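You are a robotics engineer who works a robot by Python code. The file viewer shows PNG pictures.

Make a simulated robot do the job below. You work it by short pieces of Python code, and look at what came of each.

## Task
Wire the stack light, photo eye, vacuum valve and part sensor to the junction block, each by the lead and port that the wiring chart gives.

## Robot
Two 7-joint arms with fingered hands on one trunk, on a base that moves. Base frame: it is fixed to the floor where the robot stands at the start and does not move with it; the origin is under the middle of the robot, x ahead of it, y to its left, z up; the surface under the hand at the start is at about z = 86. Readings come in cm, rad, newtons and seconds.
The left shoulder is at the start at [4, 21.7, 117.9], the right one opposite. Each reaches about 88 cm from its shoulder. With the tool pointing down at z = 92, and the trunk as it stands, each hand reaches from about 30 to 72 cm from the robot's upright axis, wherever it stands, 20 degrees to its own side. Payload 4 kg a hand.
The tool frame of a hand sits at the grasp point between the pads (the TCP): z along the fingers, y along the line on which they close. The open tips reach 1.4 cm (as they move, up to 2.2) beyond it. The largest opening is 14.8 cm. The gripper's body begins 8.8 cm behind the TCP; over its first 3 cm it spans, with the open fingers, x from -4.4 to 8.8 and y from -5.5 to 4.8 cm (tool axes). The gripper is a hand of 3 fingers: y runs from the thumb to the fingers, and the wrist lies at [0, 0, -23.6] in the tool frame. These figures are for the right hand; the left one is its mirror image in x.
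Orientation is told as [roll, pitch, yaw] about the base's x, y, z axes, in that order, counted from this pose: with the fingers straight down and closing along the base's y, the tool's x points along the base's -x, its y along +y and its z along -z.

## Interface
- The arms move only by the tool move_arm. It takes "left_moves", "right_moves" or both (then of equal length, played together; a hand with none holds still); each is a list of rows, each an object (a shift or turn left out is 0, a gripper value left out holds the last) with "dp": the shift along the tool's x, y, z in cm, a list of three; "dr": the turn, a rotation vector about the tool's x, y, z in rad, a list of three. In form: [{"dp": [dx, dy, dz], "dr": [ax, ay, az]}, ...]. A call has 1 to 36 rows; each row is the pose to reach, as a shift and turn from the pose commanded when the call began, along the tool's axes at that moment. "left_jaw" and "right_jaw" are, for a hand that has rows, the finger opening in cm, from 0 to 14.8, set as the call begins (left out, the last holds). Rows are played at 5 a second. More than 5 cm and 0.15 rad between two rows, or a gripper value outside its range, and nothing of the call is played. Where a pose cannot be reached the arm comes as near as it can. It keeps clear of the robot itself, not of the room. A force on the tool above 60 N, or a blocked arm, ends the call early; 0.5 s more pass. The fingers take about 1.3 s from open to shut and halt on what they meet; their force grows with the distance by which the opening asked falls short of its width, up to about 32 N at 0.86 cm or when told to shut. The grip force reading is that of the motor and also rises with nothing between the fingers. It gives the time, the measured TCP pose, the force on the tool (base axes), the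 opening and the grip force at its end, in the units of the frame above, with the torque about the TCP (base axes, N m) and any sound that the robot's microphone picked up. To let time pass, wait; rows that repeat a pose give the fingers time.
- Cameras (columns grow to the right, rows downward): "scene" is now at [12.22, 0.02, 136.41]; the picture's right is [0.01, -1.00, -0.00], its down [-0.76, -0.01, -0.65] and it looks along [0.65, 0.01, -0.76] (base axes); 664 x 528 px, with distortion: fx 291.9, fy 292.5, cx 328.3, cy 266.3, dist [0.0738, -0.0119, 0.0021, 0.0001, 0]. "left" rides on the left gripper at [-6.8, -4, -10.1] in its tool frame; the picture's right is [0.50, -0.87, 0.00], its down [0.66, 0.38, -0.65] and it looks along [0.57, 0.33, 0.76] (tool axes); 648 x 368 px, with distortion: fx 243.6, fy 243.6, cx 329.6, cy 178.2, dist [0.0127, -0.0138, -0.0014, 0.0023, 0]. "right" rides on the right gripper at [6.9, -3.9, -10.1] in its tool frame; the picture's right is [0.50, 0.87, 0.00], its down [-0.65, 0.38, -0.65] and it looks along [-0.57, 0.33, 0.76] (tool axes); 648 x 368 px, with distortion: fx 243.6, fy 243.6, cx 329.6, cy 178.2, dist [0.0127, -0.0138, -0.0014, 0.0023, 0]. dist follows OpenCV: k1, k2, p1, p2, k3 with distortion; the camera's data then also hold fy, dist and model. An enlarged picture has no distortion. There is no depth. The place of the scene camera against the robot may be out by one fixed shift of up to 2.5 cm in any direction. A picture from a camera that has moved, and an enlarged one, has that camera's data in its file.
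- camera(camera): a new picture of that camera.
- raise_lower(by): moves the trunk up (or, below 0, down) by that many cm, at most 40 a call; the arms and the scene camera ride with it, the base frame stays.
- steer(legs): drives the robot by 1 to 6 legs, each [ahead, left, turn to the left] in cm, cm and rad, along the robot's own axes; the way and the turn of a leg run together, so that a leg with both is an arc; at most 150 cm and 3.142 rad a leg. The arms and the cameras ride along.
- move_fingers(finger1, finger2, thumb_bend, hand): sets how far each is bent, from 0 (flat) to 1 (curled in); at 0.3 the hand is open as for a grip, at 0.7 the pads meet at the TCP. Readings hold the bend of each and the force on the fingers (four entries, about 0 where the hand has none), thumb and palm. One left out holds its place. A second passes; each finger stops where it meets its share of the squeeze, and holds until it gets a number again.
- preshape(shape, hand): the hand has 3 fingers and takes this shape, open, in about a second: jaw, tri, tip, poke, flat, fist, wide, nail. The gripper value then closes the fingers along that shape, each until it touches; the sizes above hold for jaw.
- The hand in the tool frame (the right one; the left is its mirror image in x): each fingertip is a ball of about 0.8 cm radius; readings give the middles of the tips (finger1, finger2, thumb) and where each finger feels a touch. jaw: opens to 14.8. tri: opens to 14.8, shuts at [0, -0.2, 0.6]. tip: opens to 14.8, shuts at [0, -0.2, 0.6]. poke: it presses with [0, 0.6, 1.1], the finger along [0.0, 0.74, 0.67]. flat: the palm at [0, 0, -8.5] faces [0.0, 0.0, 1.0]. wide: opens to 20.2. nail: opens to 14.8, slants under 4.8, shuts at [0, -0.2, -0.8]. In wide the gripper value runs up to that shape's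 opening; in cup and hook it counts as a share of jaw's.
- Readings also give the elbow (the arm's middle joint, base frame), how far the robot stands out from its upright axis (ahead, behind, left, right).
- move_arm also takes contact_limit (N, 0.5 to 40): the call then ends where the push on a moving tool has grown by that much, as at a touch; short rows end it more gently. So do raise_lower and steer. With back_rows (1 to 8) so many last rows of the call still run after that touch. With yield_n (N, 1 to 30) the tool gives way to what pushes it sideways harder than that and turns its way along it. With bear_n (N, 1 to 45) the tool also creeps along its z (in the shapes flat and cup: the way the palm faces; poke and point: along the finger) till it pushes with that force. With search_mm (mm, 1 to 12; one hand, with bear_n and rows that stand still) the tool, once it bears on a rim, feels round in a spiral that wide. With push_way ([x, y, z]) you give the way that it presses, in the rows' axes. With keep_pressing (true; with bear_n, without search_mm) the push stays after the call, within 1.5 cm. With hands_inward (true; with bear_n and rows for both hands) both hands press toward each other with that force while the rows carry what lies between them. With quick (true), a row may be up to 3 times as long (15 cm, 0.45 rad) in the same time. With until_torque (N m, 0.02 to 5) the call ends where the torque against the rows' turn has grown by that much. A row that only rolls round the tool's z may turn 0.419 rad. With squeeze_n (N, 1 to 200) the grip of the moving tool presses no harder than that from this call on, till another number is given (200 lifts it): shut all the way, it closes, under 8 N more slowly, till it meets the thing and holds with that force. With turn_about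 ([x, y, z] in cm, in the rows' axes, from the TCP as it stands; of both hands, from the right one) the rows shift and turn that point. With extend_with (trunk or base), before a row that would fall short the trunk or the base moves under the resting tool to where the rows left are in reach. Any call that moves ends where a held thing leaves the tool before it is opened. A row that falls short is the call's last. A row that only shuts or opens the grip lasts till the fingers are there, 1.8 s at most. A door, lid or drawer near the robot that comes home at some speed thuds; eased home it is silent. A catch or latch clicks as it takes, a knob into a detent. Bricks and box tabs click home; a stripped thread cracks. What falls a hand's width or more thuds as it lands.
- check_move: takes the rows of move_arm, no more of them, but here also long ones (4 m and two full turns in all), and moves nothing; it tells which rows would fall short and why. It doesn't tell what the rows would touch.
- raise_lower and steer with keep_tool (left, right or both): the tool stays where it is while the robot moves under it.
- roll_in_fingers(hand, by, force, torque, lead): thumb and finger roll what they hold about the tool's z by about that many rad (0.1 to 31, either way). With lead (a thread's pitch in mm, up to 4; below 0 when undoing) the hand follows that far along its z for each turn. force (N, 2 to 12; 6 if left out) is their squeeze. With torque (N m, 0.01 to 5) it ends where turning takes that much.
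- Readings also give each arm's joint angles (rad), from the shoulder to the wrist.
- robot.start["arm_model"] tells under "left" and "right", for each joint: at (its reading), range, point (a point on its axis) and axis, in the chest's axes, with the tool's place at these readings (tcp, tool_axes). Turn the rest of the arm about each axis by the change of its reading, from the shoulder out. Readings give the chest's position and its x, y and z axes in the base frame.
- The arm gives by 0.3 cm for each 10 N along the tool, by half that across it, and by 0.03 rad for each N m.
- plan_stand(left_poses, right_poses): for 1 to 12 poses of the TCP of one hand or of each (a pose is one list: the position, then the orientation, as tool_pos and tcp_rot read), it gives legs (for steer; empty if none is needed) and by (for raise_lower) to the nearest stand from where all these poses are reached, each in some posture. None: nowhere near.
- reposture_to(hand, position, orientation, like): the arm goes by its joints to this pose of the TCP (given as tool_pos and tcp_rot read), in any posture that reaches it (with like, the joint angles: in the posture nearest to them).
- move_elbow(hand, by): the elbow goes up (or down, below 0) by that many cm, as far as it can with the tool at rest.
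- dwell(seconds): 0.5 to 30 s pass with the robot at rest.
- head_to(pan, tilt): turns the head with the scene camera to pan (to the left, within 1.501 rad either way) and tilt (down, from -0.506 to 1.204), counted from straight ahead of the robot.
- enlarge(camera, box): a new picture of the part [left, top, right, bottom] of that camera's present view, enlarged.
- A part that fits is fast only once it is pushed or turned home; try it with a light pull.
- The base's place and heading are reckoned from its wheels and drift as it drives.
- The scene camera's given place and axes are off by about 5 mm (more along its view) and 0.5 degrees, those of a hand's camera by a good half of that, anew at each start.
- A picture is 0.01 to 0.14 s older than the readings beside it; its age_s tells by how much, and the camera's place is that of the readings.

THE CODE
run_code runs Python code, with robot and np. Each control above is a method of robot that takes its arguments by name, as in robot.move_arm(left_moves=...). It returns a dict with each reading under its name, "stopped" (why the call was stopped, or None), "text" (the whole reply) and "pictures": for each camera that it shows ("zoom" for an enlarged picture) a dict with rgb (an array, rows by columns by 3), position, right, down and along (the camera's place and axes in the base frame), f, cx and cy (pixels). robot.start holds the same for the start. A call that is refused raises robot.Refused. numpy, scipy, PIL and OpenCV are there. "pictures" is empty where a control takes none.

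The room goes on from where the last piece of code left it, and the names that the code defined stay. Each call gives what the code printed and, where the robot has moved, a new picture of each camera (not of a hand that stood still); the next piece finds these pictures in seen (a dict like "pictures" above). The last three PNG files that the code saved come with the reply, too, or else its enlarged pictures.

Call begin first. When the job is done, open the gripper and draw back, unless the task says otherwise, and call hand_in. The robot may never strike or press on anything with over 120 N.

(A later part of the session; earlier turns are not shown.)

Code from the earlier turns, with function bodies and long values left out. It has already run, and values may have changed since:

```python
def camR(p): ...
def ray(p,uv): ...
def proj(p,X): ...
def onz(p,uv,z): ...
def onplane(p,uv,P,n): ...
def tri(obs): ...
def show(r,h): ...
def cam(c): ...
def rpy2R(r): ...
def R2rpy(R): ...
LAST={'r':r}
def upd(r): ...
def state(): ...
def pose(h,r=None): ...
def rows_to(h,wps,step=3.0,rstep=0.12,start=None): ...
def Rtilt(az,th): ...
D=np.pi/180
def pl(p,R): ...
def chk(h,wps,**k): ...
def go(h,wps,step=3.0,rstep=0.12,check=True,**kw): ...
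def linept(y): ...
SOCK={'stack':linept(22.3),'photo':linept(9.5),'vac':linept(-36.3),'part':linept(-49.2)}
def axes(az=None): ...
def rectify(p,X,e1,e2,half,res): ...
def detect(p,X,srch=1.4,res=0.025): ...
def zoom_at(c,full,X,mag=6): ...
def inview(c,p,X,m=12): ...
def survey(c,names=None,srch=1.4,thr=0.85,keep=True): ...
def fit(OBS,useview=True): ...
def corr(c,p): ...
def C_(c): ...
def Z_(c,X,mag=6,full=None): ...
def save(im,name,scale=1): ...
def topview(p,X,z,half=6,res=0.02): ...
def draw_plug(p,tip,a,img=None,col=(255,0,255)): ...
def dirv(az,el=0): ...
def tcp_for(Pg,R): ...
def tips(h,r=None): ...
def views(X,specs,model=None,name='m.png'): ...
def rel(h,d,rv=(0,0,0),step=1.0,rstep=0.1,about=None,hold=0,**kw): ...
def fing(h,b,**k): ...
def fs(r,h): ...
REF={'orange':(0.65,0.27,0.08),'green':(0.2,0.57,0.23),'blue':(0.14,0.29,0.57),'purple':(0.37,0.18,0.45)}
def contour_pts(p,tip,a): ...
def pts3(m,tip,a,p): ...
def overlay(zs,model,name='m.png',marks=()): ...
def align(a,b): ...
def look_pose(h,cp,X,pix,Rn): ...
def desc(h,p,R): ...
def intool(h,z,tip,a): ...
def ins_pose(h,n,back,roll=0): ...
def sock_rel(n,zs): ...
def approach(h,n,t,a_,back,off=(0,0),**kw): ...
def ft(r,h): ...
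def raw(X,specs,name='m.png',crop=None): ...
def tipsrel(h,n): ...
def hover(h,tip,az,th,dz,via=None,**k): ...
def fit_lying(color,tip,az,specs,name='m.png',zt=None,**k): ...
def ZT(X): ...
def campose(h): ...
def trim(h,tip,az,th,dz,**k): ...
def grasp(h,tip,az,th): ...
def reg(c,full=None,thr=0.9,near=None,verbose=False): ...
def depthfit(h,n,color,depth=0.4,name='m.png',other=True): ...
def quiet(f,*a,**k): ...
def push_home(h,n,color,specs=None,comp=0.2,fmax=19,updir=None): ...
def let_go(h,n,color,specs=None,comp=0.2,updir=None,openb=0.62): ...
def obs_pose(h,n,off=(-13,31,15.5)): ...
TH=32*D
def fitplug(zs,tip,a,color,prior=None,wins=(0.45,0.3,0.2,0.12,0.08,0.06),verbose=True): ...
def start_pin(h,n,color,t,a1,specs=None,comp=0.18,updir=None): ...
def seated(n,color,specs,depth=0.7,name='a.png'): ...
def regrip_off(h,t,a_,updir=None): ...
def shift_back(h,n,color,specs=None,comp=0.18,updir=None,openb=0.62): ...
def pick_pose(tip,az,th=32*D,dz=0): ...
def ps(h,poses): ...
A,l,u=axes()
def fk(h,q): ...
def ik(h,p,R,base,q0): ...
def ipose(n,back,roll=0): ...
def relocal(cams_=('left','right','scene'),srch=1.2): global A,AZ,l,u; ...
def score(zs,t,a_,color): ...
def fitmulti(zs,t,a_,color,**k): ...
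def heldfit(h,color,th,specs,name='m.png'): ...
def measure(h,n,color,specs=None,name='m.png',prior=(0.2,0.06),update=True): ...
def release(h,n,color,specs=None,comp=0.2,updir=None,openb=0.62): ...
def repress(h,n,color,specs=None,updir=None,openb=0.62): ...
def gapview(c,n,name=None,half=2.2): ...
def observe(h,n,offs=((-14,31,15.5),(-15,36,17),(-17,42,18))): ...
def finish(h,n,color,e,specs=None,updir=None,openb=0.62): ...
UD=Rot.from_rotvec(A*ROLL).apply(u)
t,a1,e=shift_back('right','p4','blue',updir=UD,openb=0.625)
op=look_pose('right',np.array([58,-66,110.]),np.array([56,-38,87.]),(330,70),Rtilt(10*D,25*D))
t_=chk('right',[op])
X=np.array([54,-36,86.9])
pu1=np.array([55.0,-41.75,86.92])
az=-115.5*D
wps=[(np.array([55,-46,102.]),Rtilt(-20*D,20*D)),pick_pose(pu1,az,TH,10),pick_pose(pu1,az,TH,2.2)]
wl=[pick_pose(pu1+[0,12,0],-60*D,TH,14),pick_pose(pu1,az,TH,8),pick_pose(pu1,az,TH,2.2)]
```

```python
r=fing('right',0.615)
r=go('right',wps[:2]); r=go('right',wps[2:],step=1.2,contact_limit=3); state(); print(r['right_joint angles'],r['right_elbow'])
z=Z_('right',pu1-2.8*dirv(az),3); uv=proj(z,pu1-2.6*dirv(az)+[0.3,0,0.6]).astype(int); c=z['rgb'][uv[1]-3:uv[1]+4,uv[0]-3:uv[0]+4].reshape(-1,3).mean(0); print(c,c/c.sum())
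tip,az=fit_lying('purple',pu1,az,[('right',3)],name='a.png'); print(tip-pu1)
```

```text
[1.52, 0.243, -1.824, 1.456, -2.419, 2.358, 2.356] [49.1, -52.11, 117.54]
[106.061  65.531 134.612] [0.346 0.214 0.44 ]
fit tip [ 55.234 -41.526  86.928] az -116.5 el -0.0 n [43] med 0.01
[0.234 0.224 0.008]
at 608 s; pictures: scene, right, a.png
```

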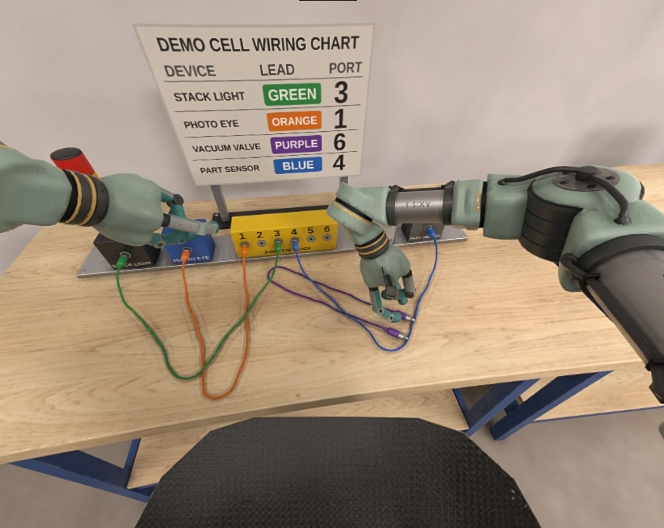

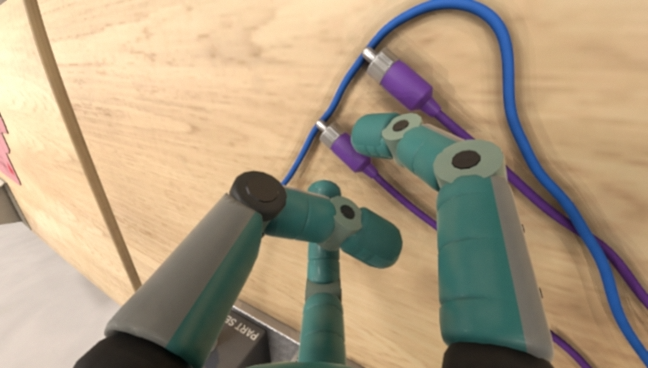

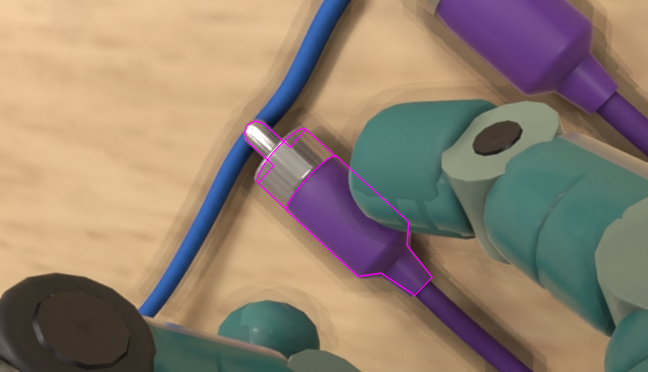

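```python
REF['purple']=(0.36,0.21,0.43)
if grasp('right',tip,az,TH):
    r=rel('right',[0,0,4],step=0.8); fs(state(),'right')
    heldfit('right','purple',TH,[('right',3.5),('scene',6)])
    ip=ins_pose('right','p6',3.5); desc('right',*ip)
    way=[(np.array([58,-34,98.]),Rtilt(-70*D,28*D)),(ip[0]+[-4,-1,3],ip[1]),ip]
    print(chk('right',way+[ins_pose('right','p6',-2)]))
```

```text
trim [ 0.185  0.01  -1.227] [-0.    -0.001 -0.021]
!! stopped in row 14 (right hand): the force on the tool changed by as much as was asked; the commanded pose now lies on the row's line, as far along as the tool got
bend [0.62, 0.62, 0.99] ff [1.9, 1.7, 0.1, 0.0, 0.1, 0.1] gf 2.0 tips [[1.91, 1.07, 0.64], [-2.01, 1.07, 0.55]] touch [[1.54, 1.48, 1.51], [-1.63, 1.52, 1.55], None] F None
[86.926 86.987] 86.92857822604019
!! stopped in row 6 (right hand): the force on the tool changed by as much as was asked; the commanded pose now lies on the row's line, as far along as the tool got
bend [0.64, 0.65, 1.0] ff [1.6, 2.2, 0.0, 0.1, 0.1, 0.0] gf 2.7 tips [[1.66, 0.97, 0.59], [-1.51, 0.81, 0.69]] touch [[1.34, 1.29, 1.58], [-1.17, 1.23, 1.61], None] F [0.41, -0.39, 1.83]
[86.978 86.972]
bend [0.65, 0.66, 1.0] ff [5.1, 5.7, 0.0, 0.0, 0.0, 0.0] gf 5.0 tips [[1.45, 0.59, 0.85], [-1.18, 0.47, 0.88]] touch [[0.82, 0.72, 1.09], [-0.68, 0.77, 1.35], None] F [0.74, 0.56, 3.49]
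bend [0.67, 0.66, 1.0] ff [6.1, 6.2, 0.1, 0.1, 0.0, 0.1] gf 6.3 tips [[1.22, 0.35, 0.74], [-1.29, 0.45, 0.8]] touch [[0.65, 0.32, 0.8], [-0.8, 0.36, 0.84], None] F [0.45, 0.62, 1.17]
bend [0.69, 0.67, 1.0] ff [9.2, 9.4, 0.1, 0.0, 0.0, 0.0] gf 9.4 tips [[1.04, 0.12, 0.46], [-1.43, 0.19, 0.76]] touch [[0.62, 0.22, 0.64], [-0.75, 0.34, 0.83], None] F [0.04, 0.04, -0.05]
bend [0.71, 0.67, 1.0] ff [10.6, 11.2, 0.0, 0.1, 0.1, 0.0] gf 10.6 tips [[0.94, 0.01, 0.46], [-1.43, 0.15, 0.53]] touch [[0.46, 0.09, 0.47], [-0.98, 0.09, 0.7], None] F [0.08, 0.04, -0.12]
bend [0.71, 0.67, 1.0] ff [10.5, 11.2, 0.0, 0.0, 0.0, 0.0] gf 11.2 tips [[1.03, 0.06, 0.33], [-1.43, 0.15, 0.53]] touch [[0.52, 0.02, 0.47], [-0.94, 0.1, 0.67], None] F [-0.41, 0.11, -0.52]
fit score 70.6 [ 54.993 -42.579  91.427] az -114.9 el 4.1
(array([-0.468, -2.759,  2.306]), array([-0.03 , -0.882,  0.471]))
right tcp [ 68.836 -24.635  92.407] z [ 0.468  0.053 -0.882] wrist [ 57.781 -25.882 113.22 ] cam [ 67.989 -31.37  102.832]
every row is in reach
right fingertips at the last pose, as now bent (base frame): [[74.4, -24.9, 92.2], [74.2, -22.5, 91.9], [69.9, -24.4, 94.6]]
at 623 s; pictures: scene, right, m.png
```

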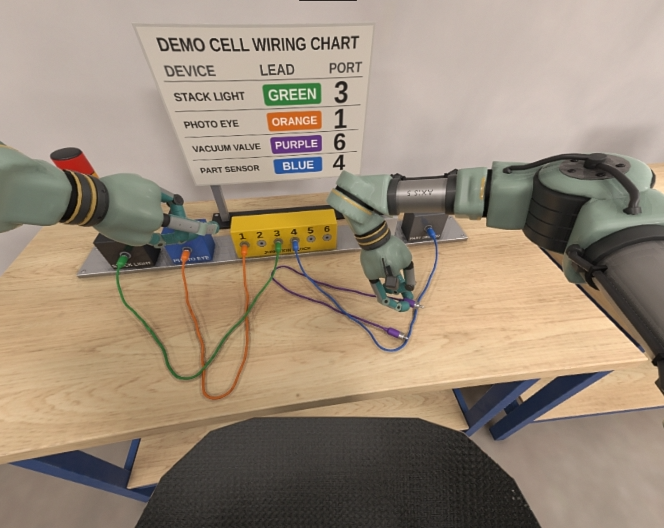

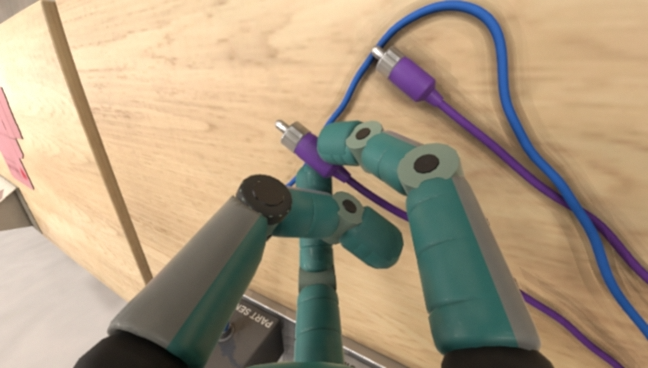

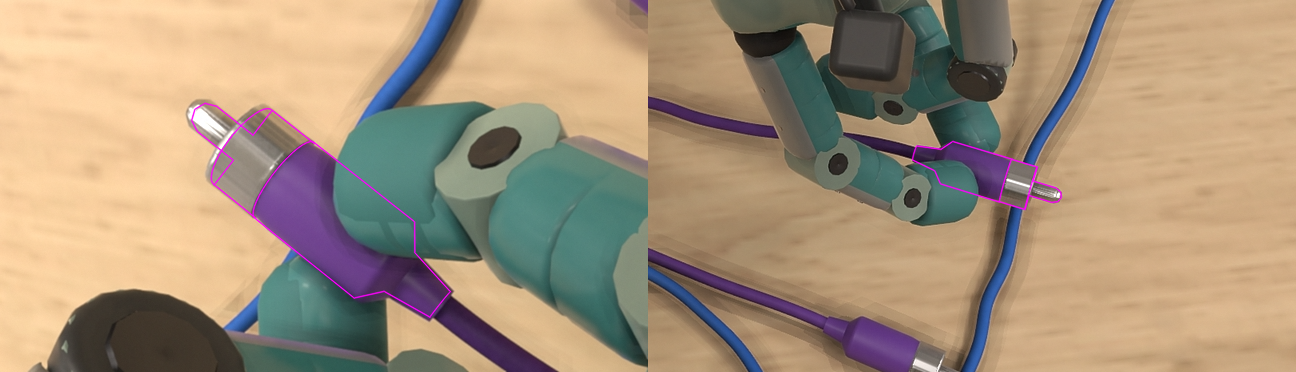

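```python
r=go('right',way[:2],step=1.5,rstep=0.08); r=go('right',[ip],step=1.0,contact_limit=3); fs(r,'right')
observe('left','p6')
t,a1=measure('right','p6','purple',name='a.png')
```

```text
bend [0.71, 0.67, 1.0] ff [10.5, 10.6, 0.1, 0.0, 0.0, 0.0] gf 10.3 tips [[0.99, -0.1, 0.36], [-1.43, 0.15, 0.53]] touch [[0.5, 0.06, 0.54], [-0.83, 0.1, 0.7], None] F None
left tcp [ 59.986  -6.335 103.467] z [ 0.68  -0.549 -0.486] wrist [ 43.939   6.631 114.928] cam [ 57.457   5.407 107.173]
(-14, 31, 15.5) -8 30
fit score 56.9 [ 72.306 -23.773  91.745] az 8.7 el 0.2
   [('right', array([0.02, 0.09, 0.01])), ('left', array([-0.07, -0.11,  0.12]))] tip rel socket: along -3.48 left -0.00 up 0.07 | yaw err 0.5 el 0.2
at 635 s; pictures: scene, right, left, a.png
```

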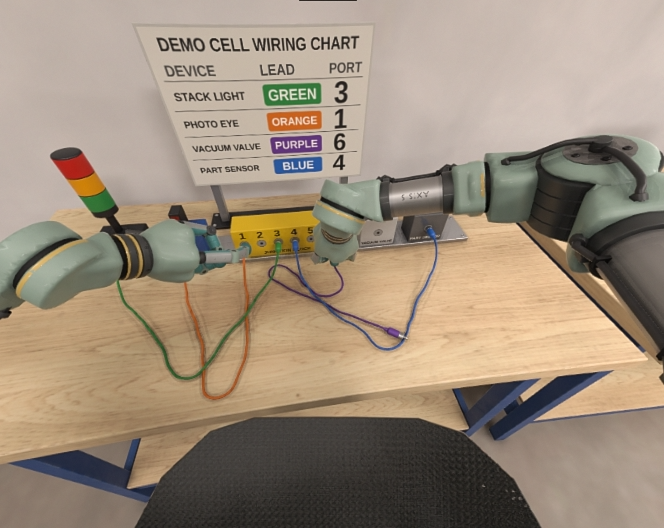

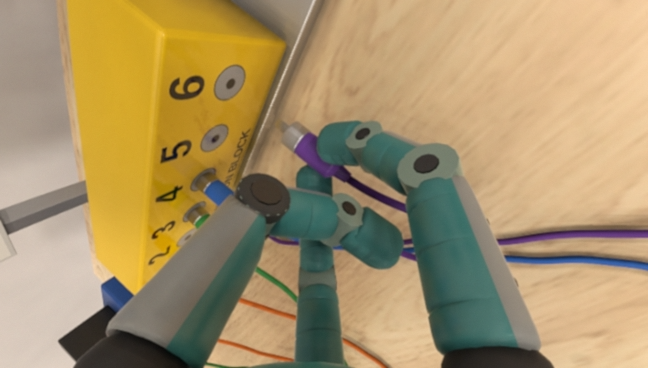

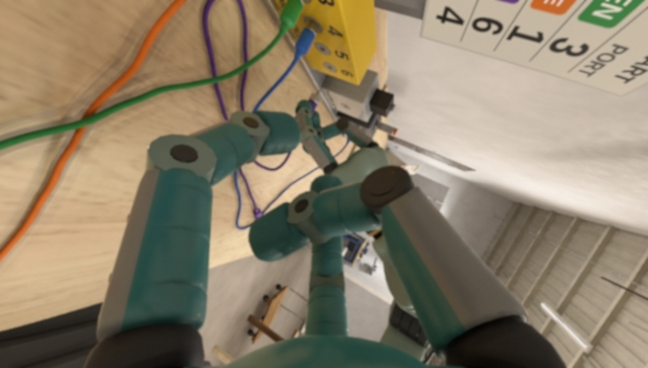

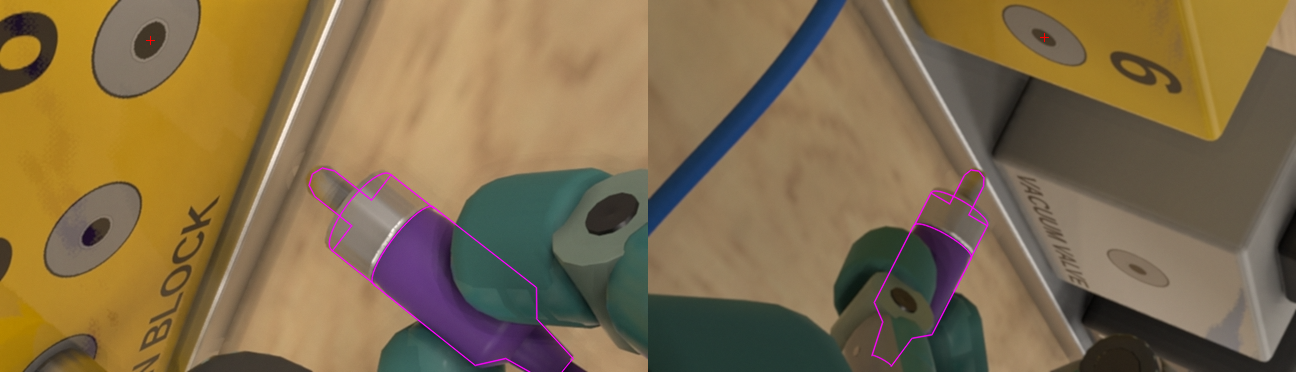

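```python
dep=start_pin('right','p6','purple',t,a1); print(dep)
if dep and dep>0.36:
    t,a1,e=shift_back('right','p6','purple')
```

```text
fit score 57.5 [ 74.97  -23.449  91.678] az 8.0 el 0.3
   [('right', array([ 0.2 , -0.06, -0.02])), ('left', array([-0.06, -0.1 ,  0.11]))] tip rel socket: along -0.79 left -0.06 up 0.00 | yaw err -0.2 el 0.3
F a,l,u [-0.1 -0.  -0.3] p a,l,u [ 67.74 -34.15  92.26] ff [10.4, 10.6] tips [[0.99, -0.1, 0.36], [-1.43, 0.15, 0.53]] []
F a,l,u [-0.1 -0.3 -0.2] p a,l,u [ 68.15 -34.07  92.19] ff [10.4, 10.5] tips [[0.99, -0.1, 0.36], [-1.43, 0.15, 0.53]] []
F a,l,u [-1.7 -0.2 -0.1] p a,l,u [ 68.41 -34.12  92.38] ff [10.7, 11.0] tips [[0.96, -0.03, 0.28], [-1.45, 0.16, 0.64]] []
F a,l,u [-4.4 -0.4  0.2] p a,l,u [ 68.52 -34.17  92.39] ff [11.3, 11.3] tips [[0.9, 0.03, 0.33], [-1.42, 0.31, 0.7]] []
F a,l,u [-7.  -0.5  0.6] p a,l,u [ 68.86 -34.19  92.45] ff [11.5, 11.6] tips [[0.86, 0.06, 0.41], [-1.39, 0.35, 0.67]] []
F a,l,u [-7.5 -0.8  0.2] p a,l,u [ 68.78 -34.12  92.34] ff [12.0, 11.4] tips [[0.86, 0.06, 0.41], [-1.39, 0.35, 0.67]] []
F a,l,u [-8.5 -0.4  1. ] p a,l,u [ 69.02 -34.03  92.49] ff [12.1, 11.4] tips [[0.9, 0.24, 0.42], [-1.44, 0.49, 0.73]] []
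F a,l,u [-10.3  -0.5   1. ] p a,l,u [ 69.09 -34.23  92.4 ] ff [12.7, 11.7] tips [[0.9, 0.24, 0.42], [-1.33, 0.61, 0.76]] []
   own cam: depth 0.42 left -0.03 yaw 1.0 el -0.0
0.41786675538580176
F a,l,u [-5.2 -0.4  0.5] p a,l,u [ 68.98 -34.2   92.48] ff [11.1, 10.3] tips [[0.92, 0.11, 0.25], [-1.43, 0.46, 0.71]] []
F a,l,u [-1.1 -0.   0.3] p a,l,u [ 69.15 -34.09  92.48] ff [0.1, 0.0] tips [[2.09, 1.12, 0.53], [-2.03, 1.12, 0.65]] []
F a,l,u [ 0.5 -0.   0.2] p a,l,u [ 67.54 -34.02  92.33] ff [0.1, 0.0] tips [[1.97, 1.09, 0.6], [-1.97, 1.07, 0.61]] []
fit tip [ 76.15  -23.2    91.678] az 8.4 el 0.5 n [48, 38] med 0.013
depth 0.41 [0.36 0.45] [np.False_, np.True_] left 0.01 up 0.00 yaw 0.2 el 0.5
regrip offset [-0.07  0.09  0.28]
at 652 s; pictures: scene, right, m.png, a.png
```

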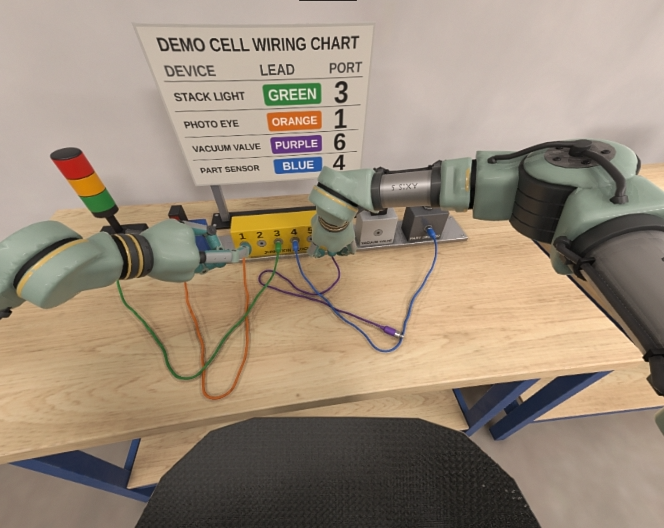

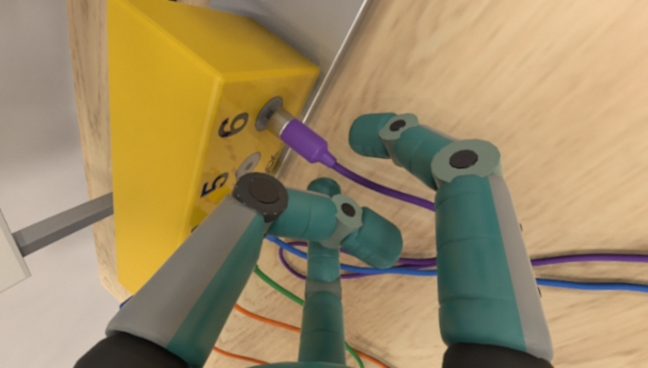

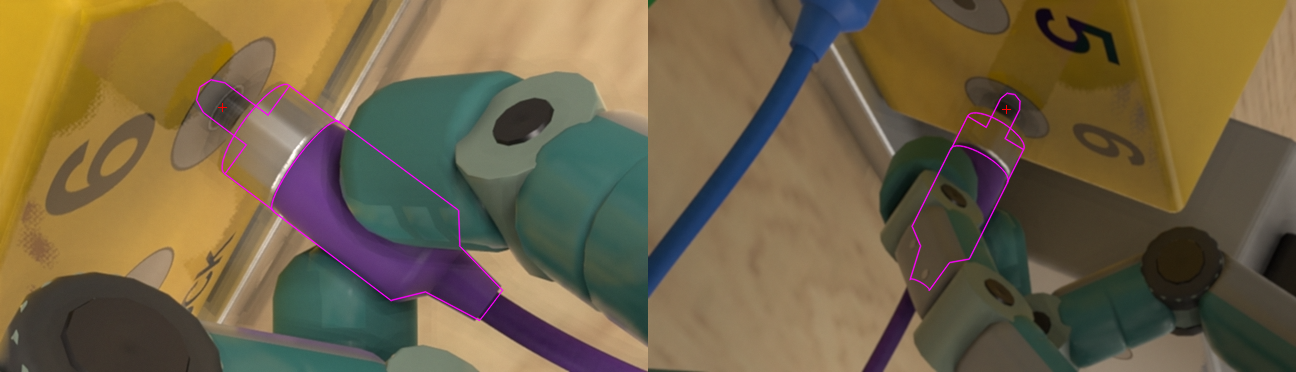

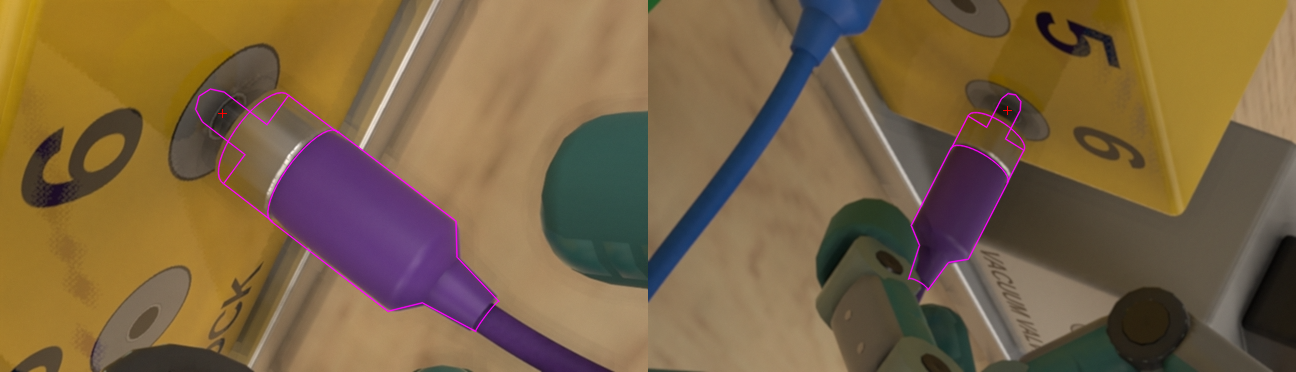

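```python
ok=finish('right','p6','purple',e); print(ok)
if ok:
    r=rel('right',-4*A+7*u,step=1.5)
    r=go('right',[(np.array([58,-46,103.]),Rtilt(-20*D,20*D))]); state()
    X=np.array([52,-35,86.9]); save(topview(Z_('scene',X,5),X,86.9,half=8,res=0.025),'m.png')
```

```text
F a,l,u [0.2 0.3 0.1] p a,l,u [ 67.38 -34.04  92.7 ] ff [0.0, 0.1] tips [[1.11, 0.59, 0.6], [-1.09, 0.57, 0.57]] []
F a,l,u [-2.5 -0.1  0. ] p a,l,u [ 67.17 -34.05  92.65] ff [12.0, 11.3] tips [[0.69, 0.17, 0.57], [-0.62, 0.21, 0.27]] []
F a,l,u [-0.2  0.1  0.1] p a,l,u [ 67.37 -34.03  92.63] ff [0.1, 0.0] tips [[0.64, -0.01, 0.15], [-0.47, -0.06, 0.06]] []
no grip
False
at 657 s; pictures: scene
```

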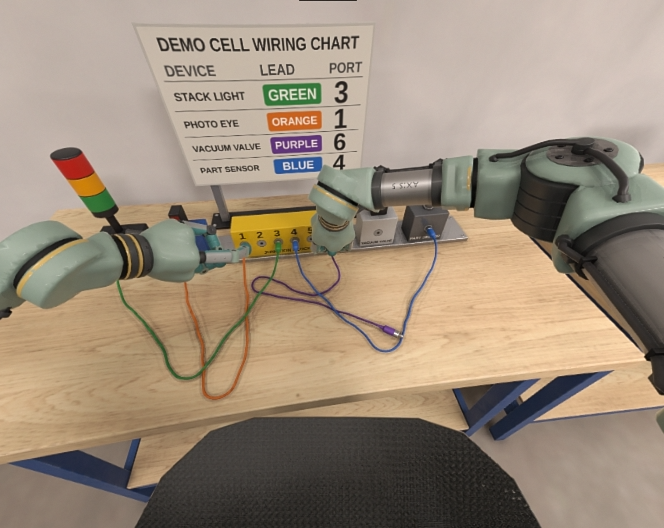

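```python
state(); zs=raw(SOCK['p6']-2.5*A,[('right',3.5),('left',6)])
```

```text
at 658 s; pictures: scene, m.png
```

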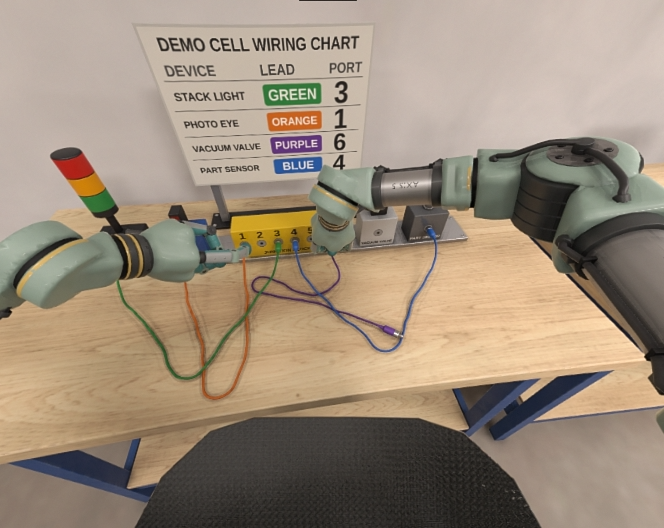

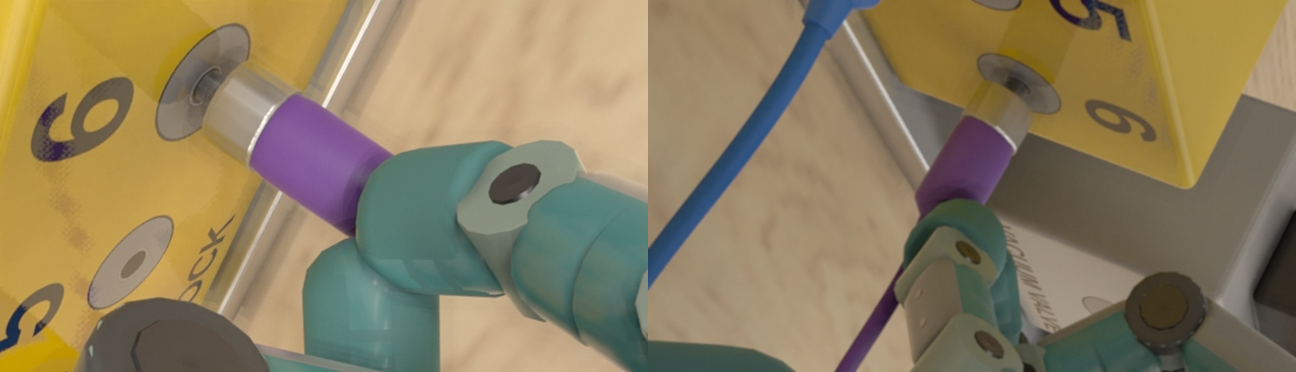

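```python
r=rel('right',0.5*u,step=0.25,hold=1); r=fing('right',0.62); ft(r,'right')
r=rel('right',-0.8*u,step=0.25,hold=1); ft(r,'right')
t,a1=seated('p6','purple',[('right',4),('left',6)],0.42); e=regrip_off('right',t,a1); print(tipsrel('right','p6'))
```

```text
F a,l,u [-0.   0.3 -0.2] p a,l,u [ 67.49 -33.99  93.29] ff [0.1, 0.1] tips [[2.05, 1.16, 0.57], [-1.99, 1.07, 0.61]] []
F a,l,u [0.4 0.6 0. ] p a,l,u [ 67.45 -34.01  92.44] ff [0.0, 0.0] tips [[2.05, 1.16, 0.57], [-1.99, 1.07, 0.61]] []
fit tip [ 76.202 -23.217  91.686] az 9.4 el 4.6 n [46, 38] med 0.013
depth 0.46 [0.47 0.38] [np.False_, np.True_] left -0.01 up 0.01 yaw 1.2 el 4.6
regrip offset [ 0.1   0.   -0.28]
[-4.908 -0.158 -0.271]
at 661 s; pictures: scene, a.png
```

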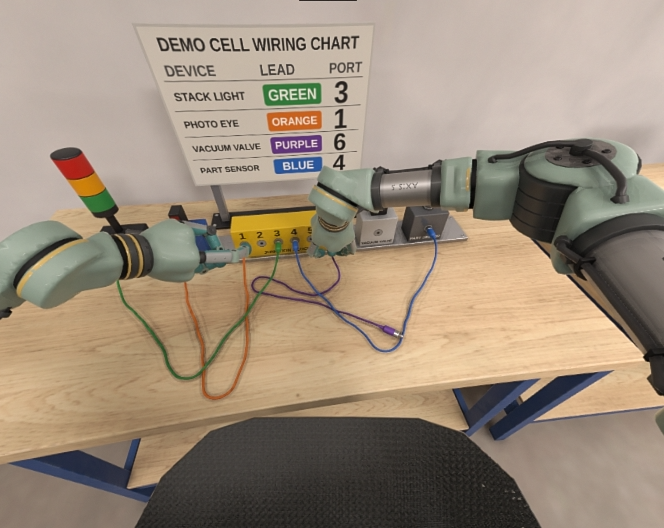

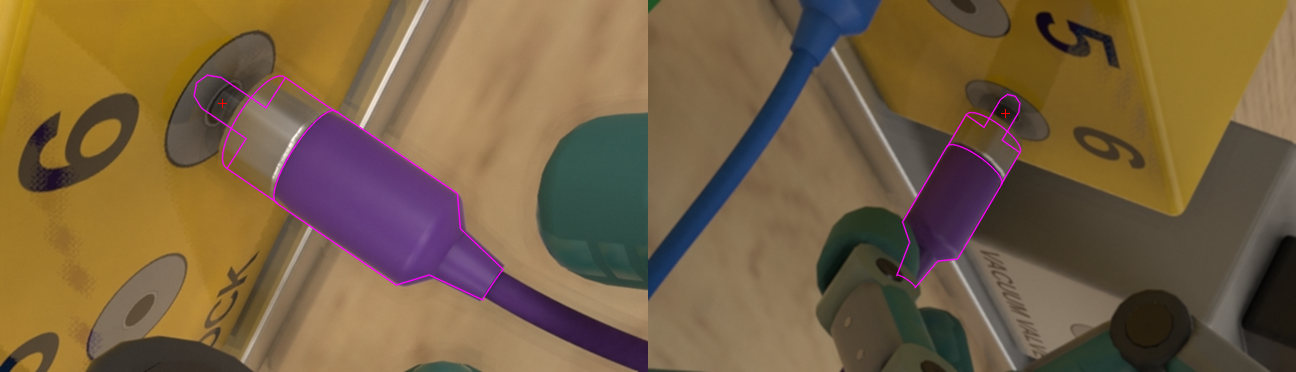

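```python
ok=finish('right','p6','purple',e); print(ok)
if ok:
    r=rel('right',-4*A+7*u,step=1.5)
    r=go('right',[(np.array([58,-50,103.]),Rtilt(-20*D,20*D))]); state()
    X=np.array([52,-35,86.9]); save(topview(Z_('scene',X,5),X,86.9,half=8,res=0.025),'m.png')
```

```text
F a,l,u [ 0.  -0.3 -0.1] p a,l,u [ 67.57 -34.1   92.12] ff [1.0, 0.4] tips [[0.96, 0.63, 0.6], [-1.11, 0.56, 0.64]] []
F a,l,u [-4.4 -0.4 -0.1] p a,l,u [ 67.42 -33.98  92.01] ff [7.3, 6.6] tips [[0.91, 0.34, 0.51], [-0.79, 0.31, 0.6]] []
F a,l,u [-5.9 -0.5 -0. ] p a,l,u [ 67.41 -33.97  91.99] ff [8.3, 7.7] tips [[0.9, 0.26, 0.43], [-0.78, 0.18, 0.33]] []
   depth 0.47 yaw 1.2 el 2.1 F -5.9
F a,l,u [-9.  -0.3 -0.2] p a,l,u [ 67.54 -34.01  92.29] ff [9.0, 8.1] tips [[0.92, 0.42, 0.37], [-0.82, 0.42, 0.51]] []
   depth 0.49 yaw 0.1 el 1.7 F -9.0
F a,l,u [-8.8 -0.2 -0.5] p a,l,u [ 67.78 -33.94  92.24] ff [10.3, 9.2] tips [[0.83, 0.29, 0.43], [-0.66, 0.43, 0.41]] []
   depth 0.51 yaw -0.2 el 4.4 F -8.8
F a,l,u [-9.1  0.  -1. ] p a,l,u [ 67.75 -33.91  92.48] ff [10.6, 9.6] tips [[0.83, 0.29, 0.43], [-0.66, 0.43, 0.41]] []
   depth 0.49 yaw 0.0 el 1.8 F -9.1
F a,l,u [-12.3   0.2  -0.5] p a,l,u [ 67.96 -33.85  92.7 ] ff [11.6, 10.5] tips [[0.73, 0.52, 0.54], [-0.74, 0.59, 0.51]] []
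   depth 0.57 yaw -0.1 el 1.2 F -12.3
F a,l,u [-11.2  -0.1  -0.5] p a,l,u [ 68.54 -33.9   92.92] ff [10.8, 9.6] tips [[0.73, 0.52, 0.54], [-0.71, 0.69, 0.48]] ['heard: snap']
   depth 0.91 yaw -0.5 el -0.3 F -11.2
F a,l,u [-15.7  -0.6   0.5] p a,l,u [ 68.64 -33.86  92.91] ff [13.1, 11.5] tips [[0.86, 0.78, 0.47], [-0.67, 0.75, 0.53]] []
   depth 0.93 yaw -0.1 el -0.3 F -15.7
F a,l,u [-5.6  0.5 -1.2] p a,l,u [ 68.27 -33.96  92.66] ff [8.0, 8.2] tips [[0.78, 0.37, 0.45], [-0.67, 0.44, 0.41]] []
F a,l,u [-1.   0.2 -0.6] p a,l,u [ 68.54 -34.07  92.75] ff [0.0, 0.1] tips [[1.99, 1.1, 0.55], [-2.04, 1.21, 0.56]] []
F a,l,u [-1.4 -0.1  0.3] p a,l,u [ 67.56 -33.96  94.35] ff [0.1, 0.0] tips [[1.99, 1.1, 0.55], [-2.04, 1.21, 0.56]] []
fit tip [ 76.68  -23.129  91.666] az 8.8 el -0.8 n [42, 31] med 0.011
depth 0.95 [0.97 0.94] [np.True_, np.True_] left 0.01 up -0.01 yaw 0.6 el -0.8
True
at 684 s; pictures: scene, right, a.png, m.png
```

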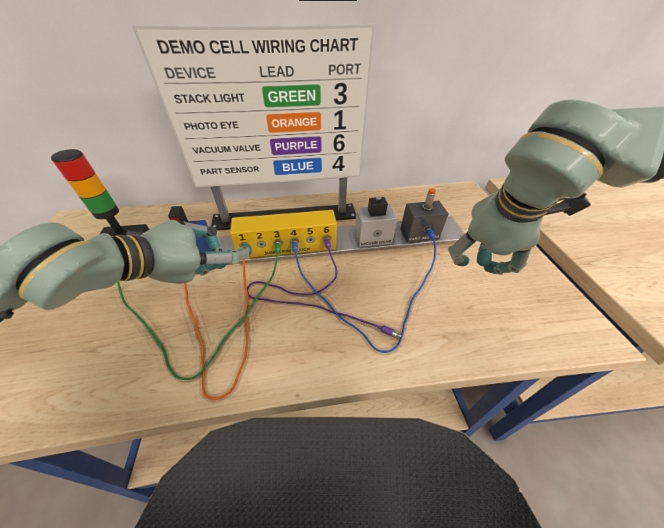

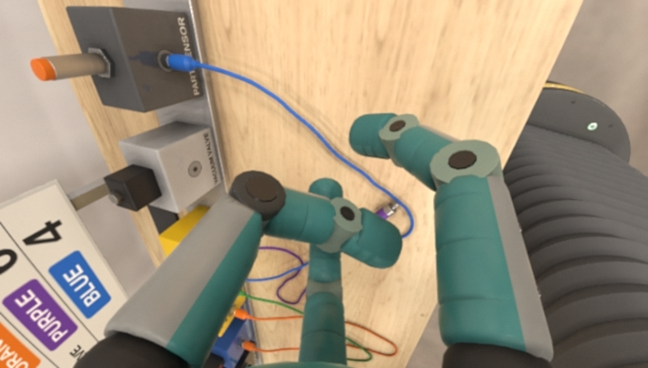

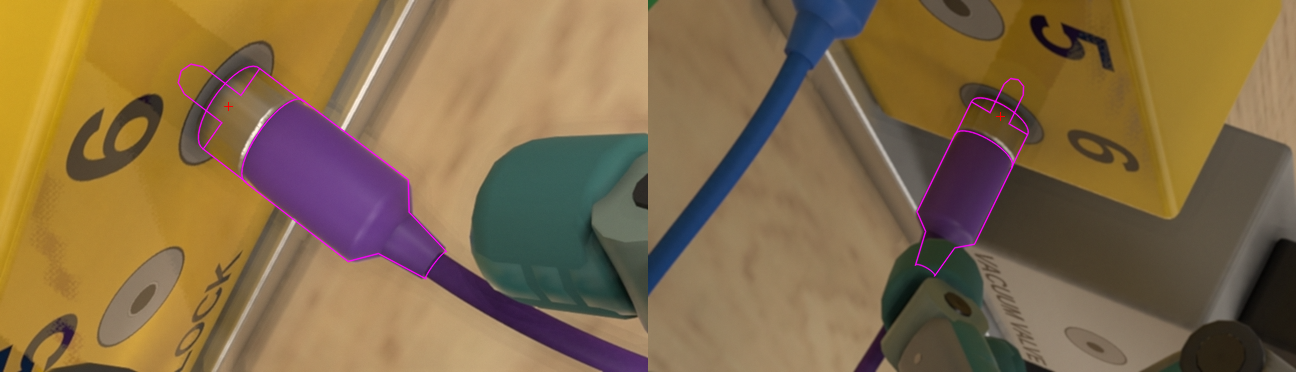

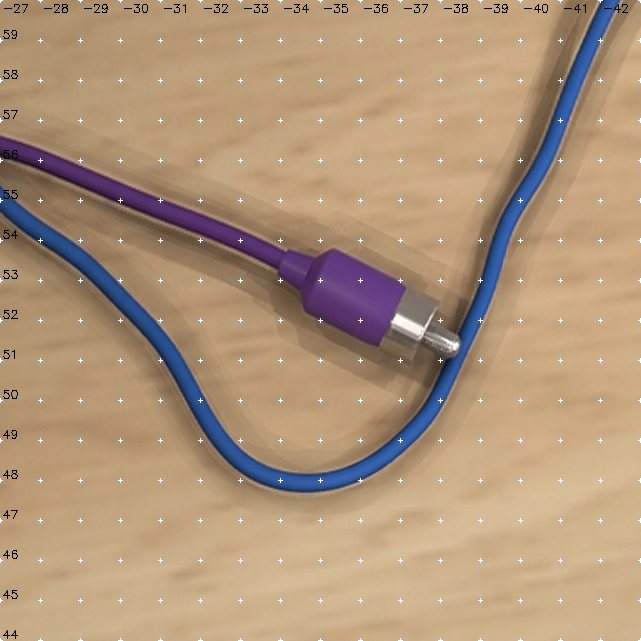

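```python
pu2=np.array([51.3,-38.5,86.92]); az=-114.5*D
wps=[pick_pose(pu2,az,TH,10),pick_pose(pu2,az,TH,2.2)]
t_=chk('right',wps+[pick_pose(pu2,az)]); print(t_)
if t_.startswith('every'):
    r=fing('right',0.615)
    r=go('right',wps[:1]); r=go('right',wps[1:],step=1.2,contact_limit=3); state()
    tip,az=fit_lying('purple',pu2,az,[('right',3)],name='a.png'); print(tip-pu2)
    if np.linalg.norm(tip-pu2)<0.6 and grasp('right',tip,az,TH):
        r=rel('right',[0,0,4],step=0.8); fs(state(),'right')
        heldfit('right','purple',TH,[('right',3.5),('scene',6)])
        ip=ins_pose('right','vac',3.5); desc('right',*ip)
        way=[(np.array([58,-39,98.]),Rtilt(-70*D,28*D)),(ip[0]+[-4,-1,3],ip[1]),ip]
        print(chk('right',way+[ins_pose('right','vac',-2)]))
```

```text
every row is in reach
right fingertips at the last pose, as now bent (base frame): [[50.9, -34.5, 86.8], [54.6, -36.1, 86.8], [54.3, -31.9, 89.6]]
fit tip [ 51.406 -38.4    86.92 ] az -116.2 el -0.0 n [41] med 0.01
[ 0.106  0.1   -0.   ]
trim [ 0.13  -0.008 -1.228] [-0.001 -0.004 -0.03 ]
!! stopped in row 14 (right hand): the force on the tool changed by as much as was asked; the commanded pose now lies on the row's line, as far along as the tool got
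bend [0.62, 0.62, 1.0] ff [1.6, 1.7, 0.0, 0.0, 0.0, 0.0] gf 1.5 tips [[1.95, 1.14, 0.64], [-1.85, 1.0, 0.73]] touch [[1.66, 1.59, 1.53], [-1.63, 1.42, 1.55], None] F None
[86.931 86.94 ] 86.91919958406488
!! stopped in row 6 (right hand): the force on the tool changed by as much as was asked; the commanded pose now lies on the row's line, as far along as the tool got
bend [0.64, 0.64, 1.0] ff [1.4, 0.2, 0.0, 0.0, 0.0, 0.0] gf 0.2 tips [[1.62, 0.9, 0.6], [-1.64, 0.96, 0.62]] touch [[1.32, 1.24, 1.51], None, None] F [0.83, -0.08, 1.12]
[86.976 86.93 ]
bend [0.63, 0.7, 1.0] ff [11.6, 8.2, 0.1, 0.0, 0.1, 0.0] gf 10.1 tips [[1.79, 0.43, 0.96], [-0.69, 0.61, 0.68]] touch [[1.41, 0.56, 1.15], [-0.13, 0.67, 0.85], None] F [0.74, 0.01, 2.14]
bend [0.66, 0.71, 1.0] ff [8.5, 8.1, 0.1, 0.0, 0.0, 0.1] gf 8.6 tips [[1.4, 0.63, 0.71], [-0.99, -0.28, 0.43]] touch [[0.69, 0.4, 0.86], [-0.57, -0.03, 0.86], None] F [0.2, -0.03, 0.59]
bend [0.67, 0.71, 1.0] ff [11.8, 11.7, 0.0, 0.0, 0.1, 0.0] gf 12.1 tips [[1.35, 0.4, 0.69], [-1.02, -0.27, 0.3]] touch [[0.77, 0.34, 0.67], [-0.52, 0.03, 0.88], None] F [0.16, -0.13, 0.05]
bend [0.67, 0.72, 1.0] ff [12.4, 12.3, 0.1, 0.0, 0.0, 0.0] gf 11.4 tips [[1.44, 0.5, 0.54], [-0.94, -0.31, 0.16]] touch [[0.86, 0.31, 0.7], [-0.51, -0.07, 0.97], None] F [-0.1, 0.17, -0.11]
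bend [0.67, 0.72, 1.0] ff [12.3, 12.1, 0.1, 0.0, 0.1, 0.1] gf 12.5 tips [[1.44, 0.5, 0.54], [-0.94, -0.31, 0.16]] touch [[0.95, 0.25, 0.73], [-0.39, -0.06, 0.87], None] F [0.18, 0.11, -0.42]
fit score 69.4 [ 50.54  -38.837  90.875] az -127.0 el 0.0
(array([ 0.518, -2.443,  2.706]), array([ 0.189, -0.837,  0.513]))
right tcp [ 70.656 -37.27   92.75 ] z [ 0.494  0.169 -0.853] wrist [ 58.989 -41.261 112.873] cam [ 70.719 -44.207 103.076]
every row is in reach
right fingertips at the last pose, as now bent (base frame): [[76.5, -37.8, 92.0], [76.1, -35.5, 92.7], [71.8, -38.0, 94.6]]
at 708 s; pictures: scene, right, a.png, m.png
```

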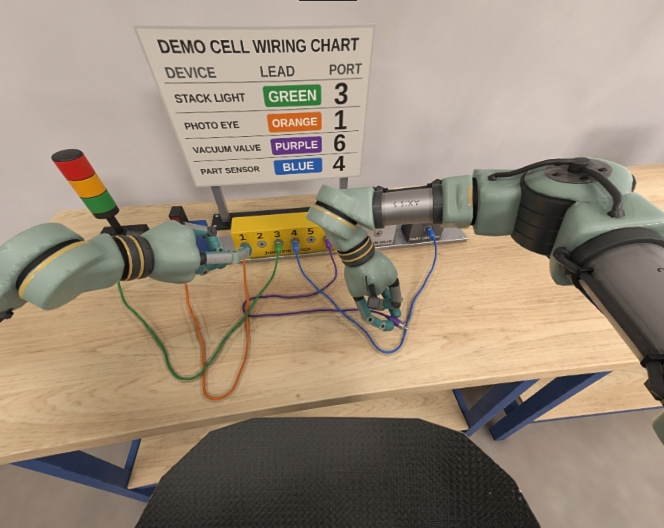

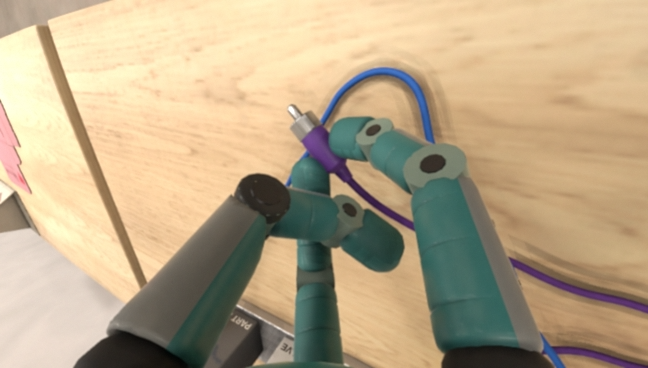

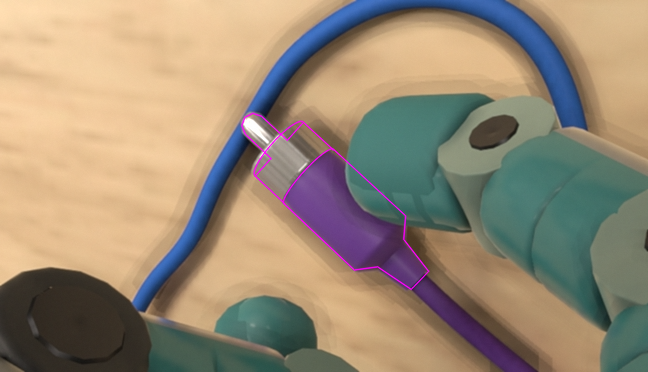

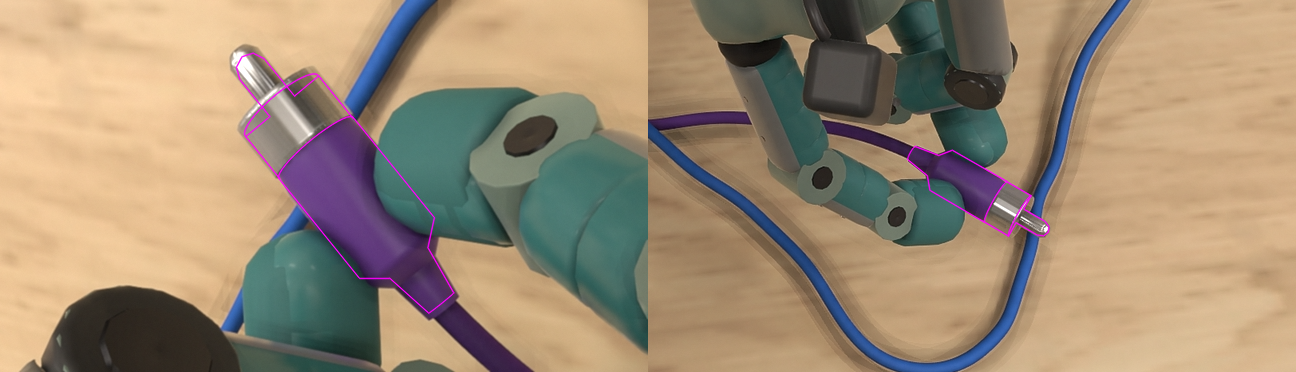

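```python
r=rel('right',[0,0,-3.4],step=0.6,contact_limit=2); r=rel('right',[0,0,-0.55],step=0.08,contact_limit=1.5); fs(r,'right')
r=fing('right',0.615); fs(r,'right')
r=rel('right',[0,0,1.8],step=0.5,hold=1); state()
X=np.array([52,-36,86.9]); zr=Z_('right',X,3); save(np.hstack([topview(Z_('scene',X,6),X,86.92,half=5),topview(zr,X,86.92,half=5)]),'m.png')
```

```text
bend [0.67, 0.72, 1.0] ff [12.3, 12.2, 0.0, 0.1, 0.0, 0.0] gf 12.8 tips [[1.44, 0.5, 0.54], [-0.94, -0.31, 0.16]] touch [[0.85, 0.32, 0.75], [-0.48, -0.1, 0.99], None] F None
bend [0.62, 0.61, 1.0] ff [2.7, 0.2, 0.0, 0.0, 0.0, 0.1] gf 1.5 tips [[1.92, 1.23, 0.59], [-2.22, 1.22, 0.62]] touch [[1.56, 1.66, 1.58], None, None] F [-0.23, 0.03, 0.86]
at 714 s; pictures: scene, right, m.png
```

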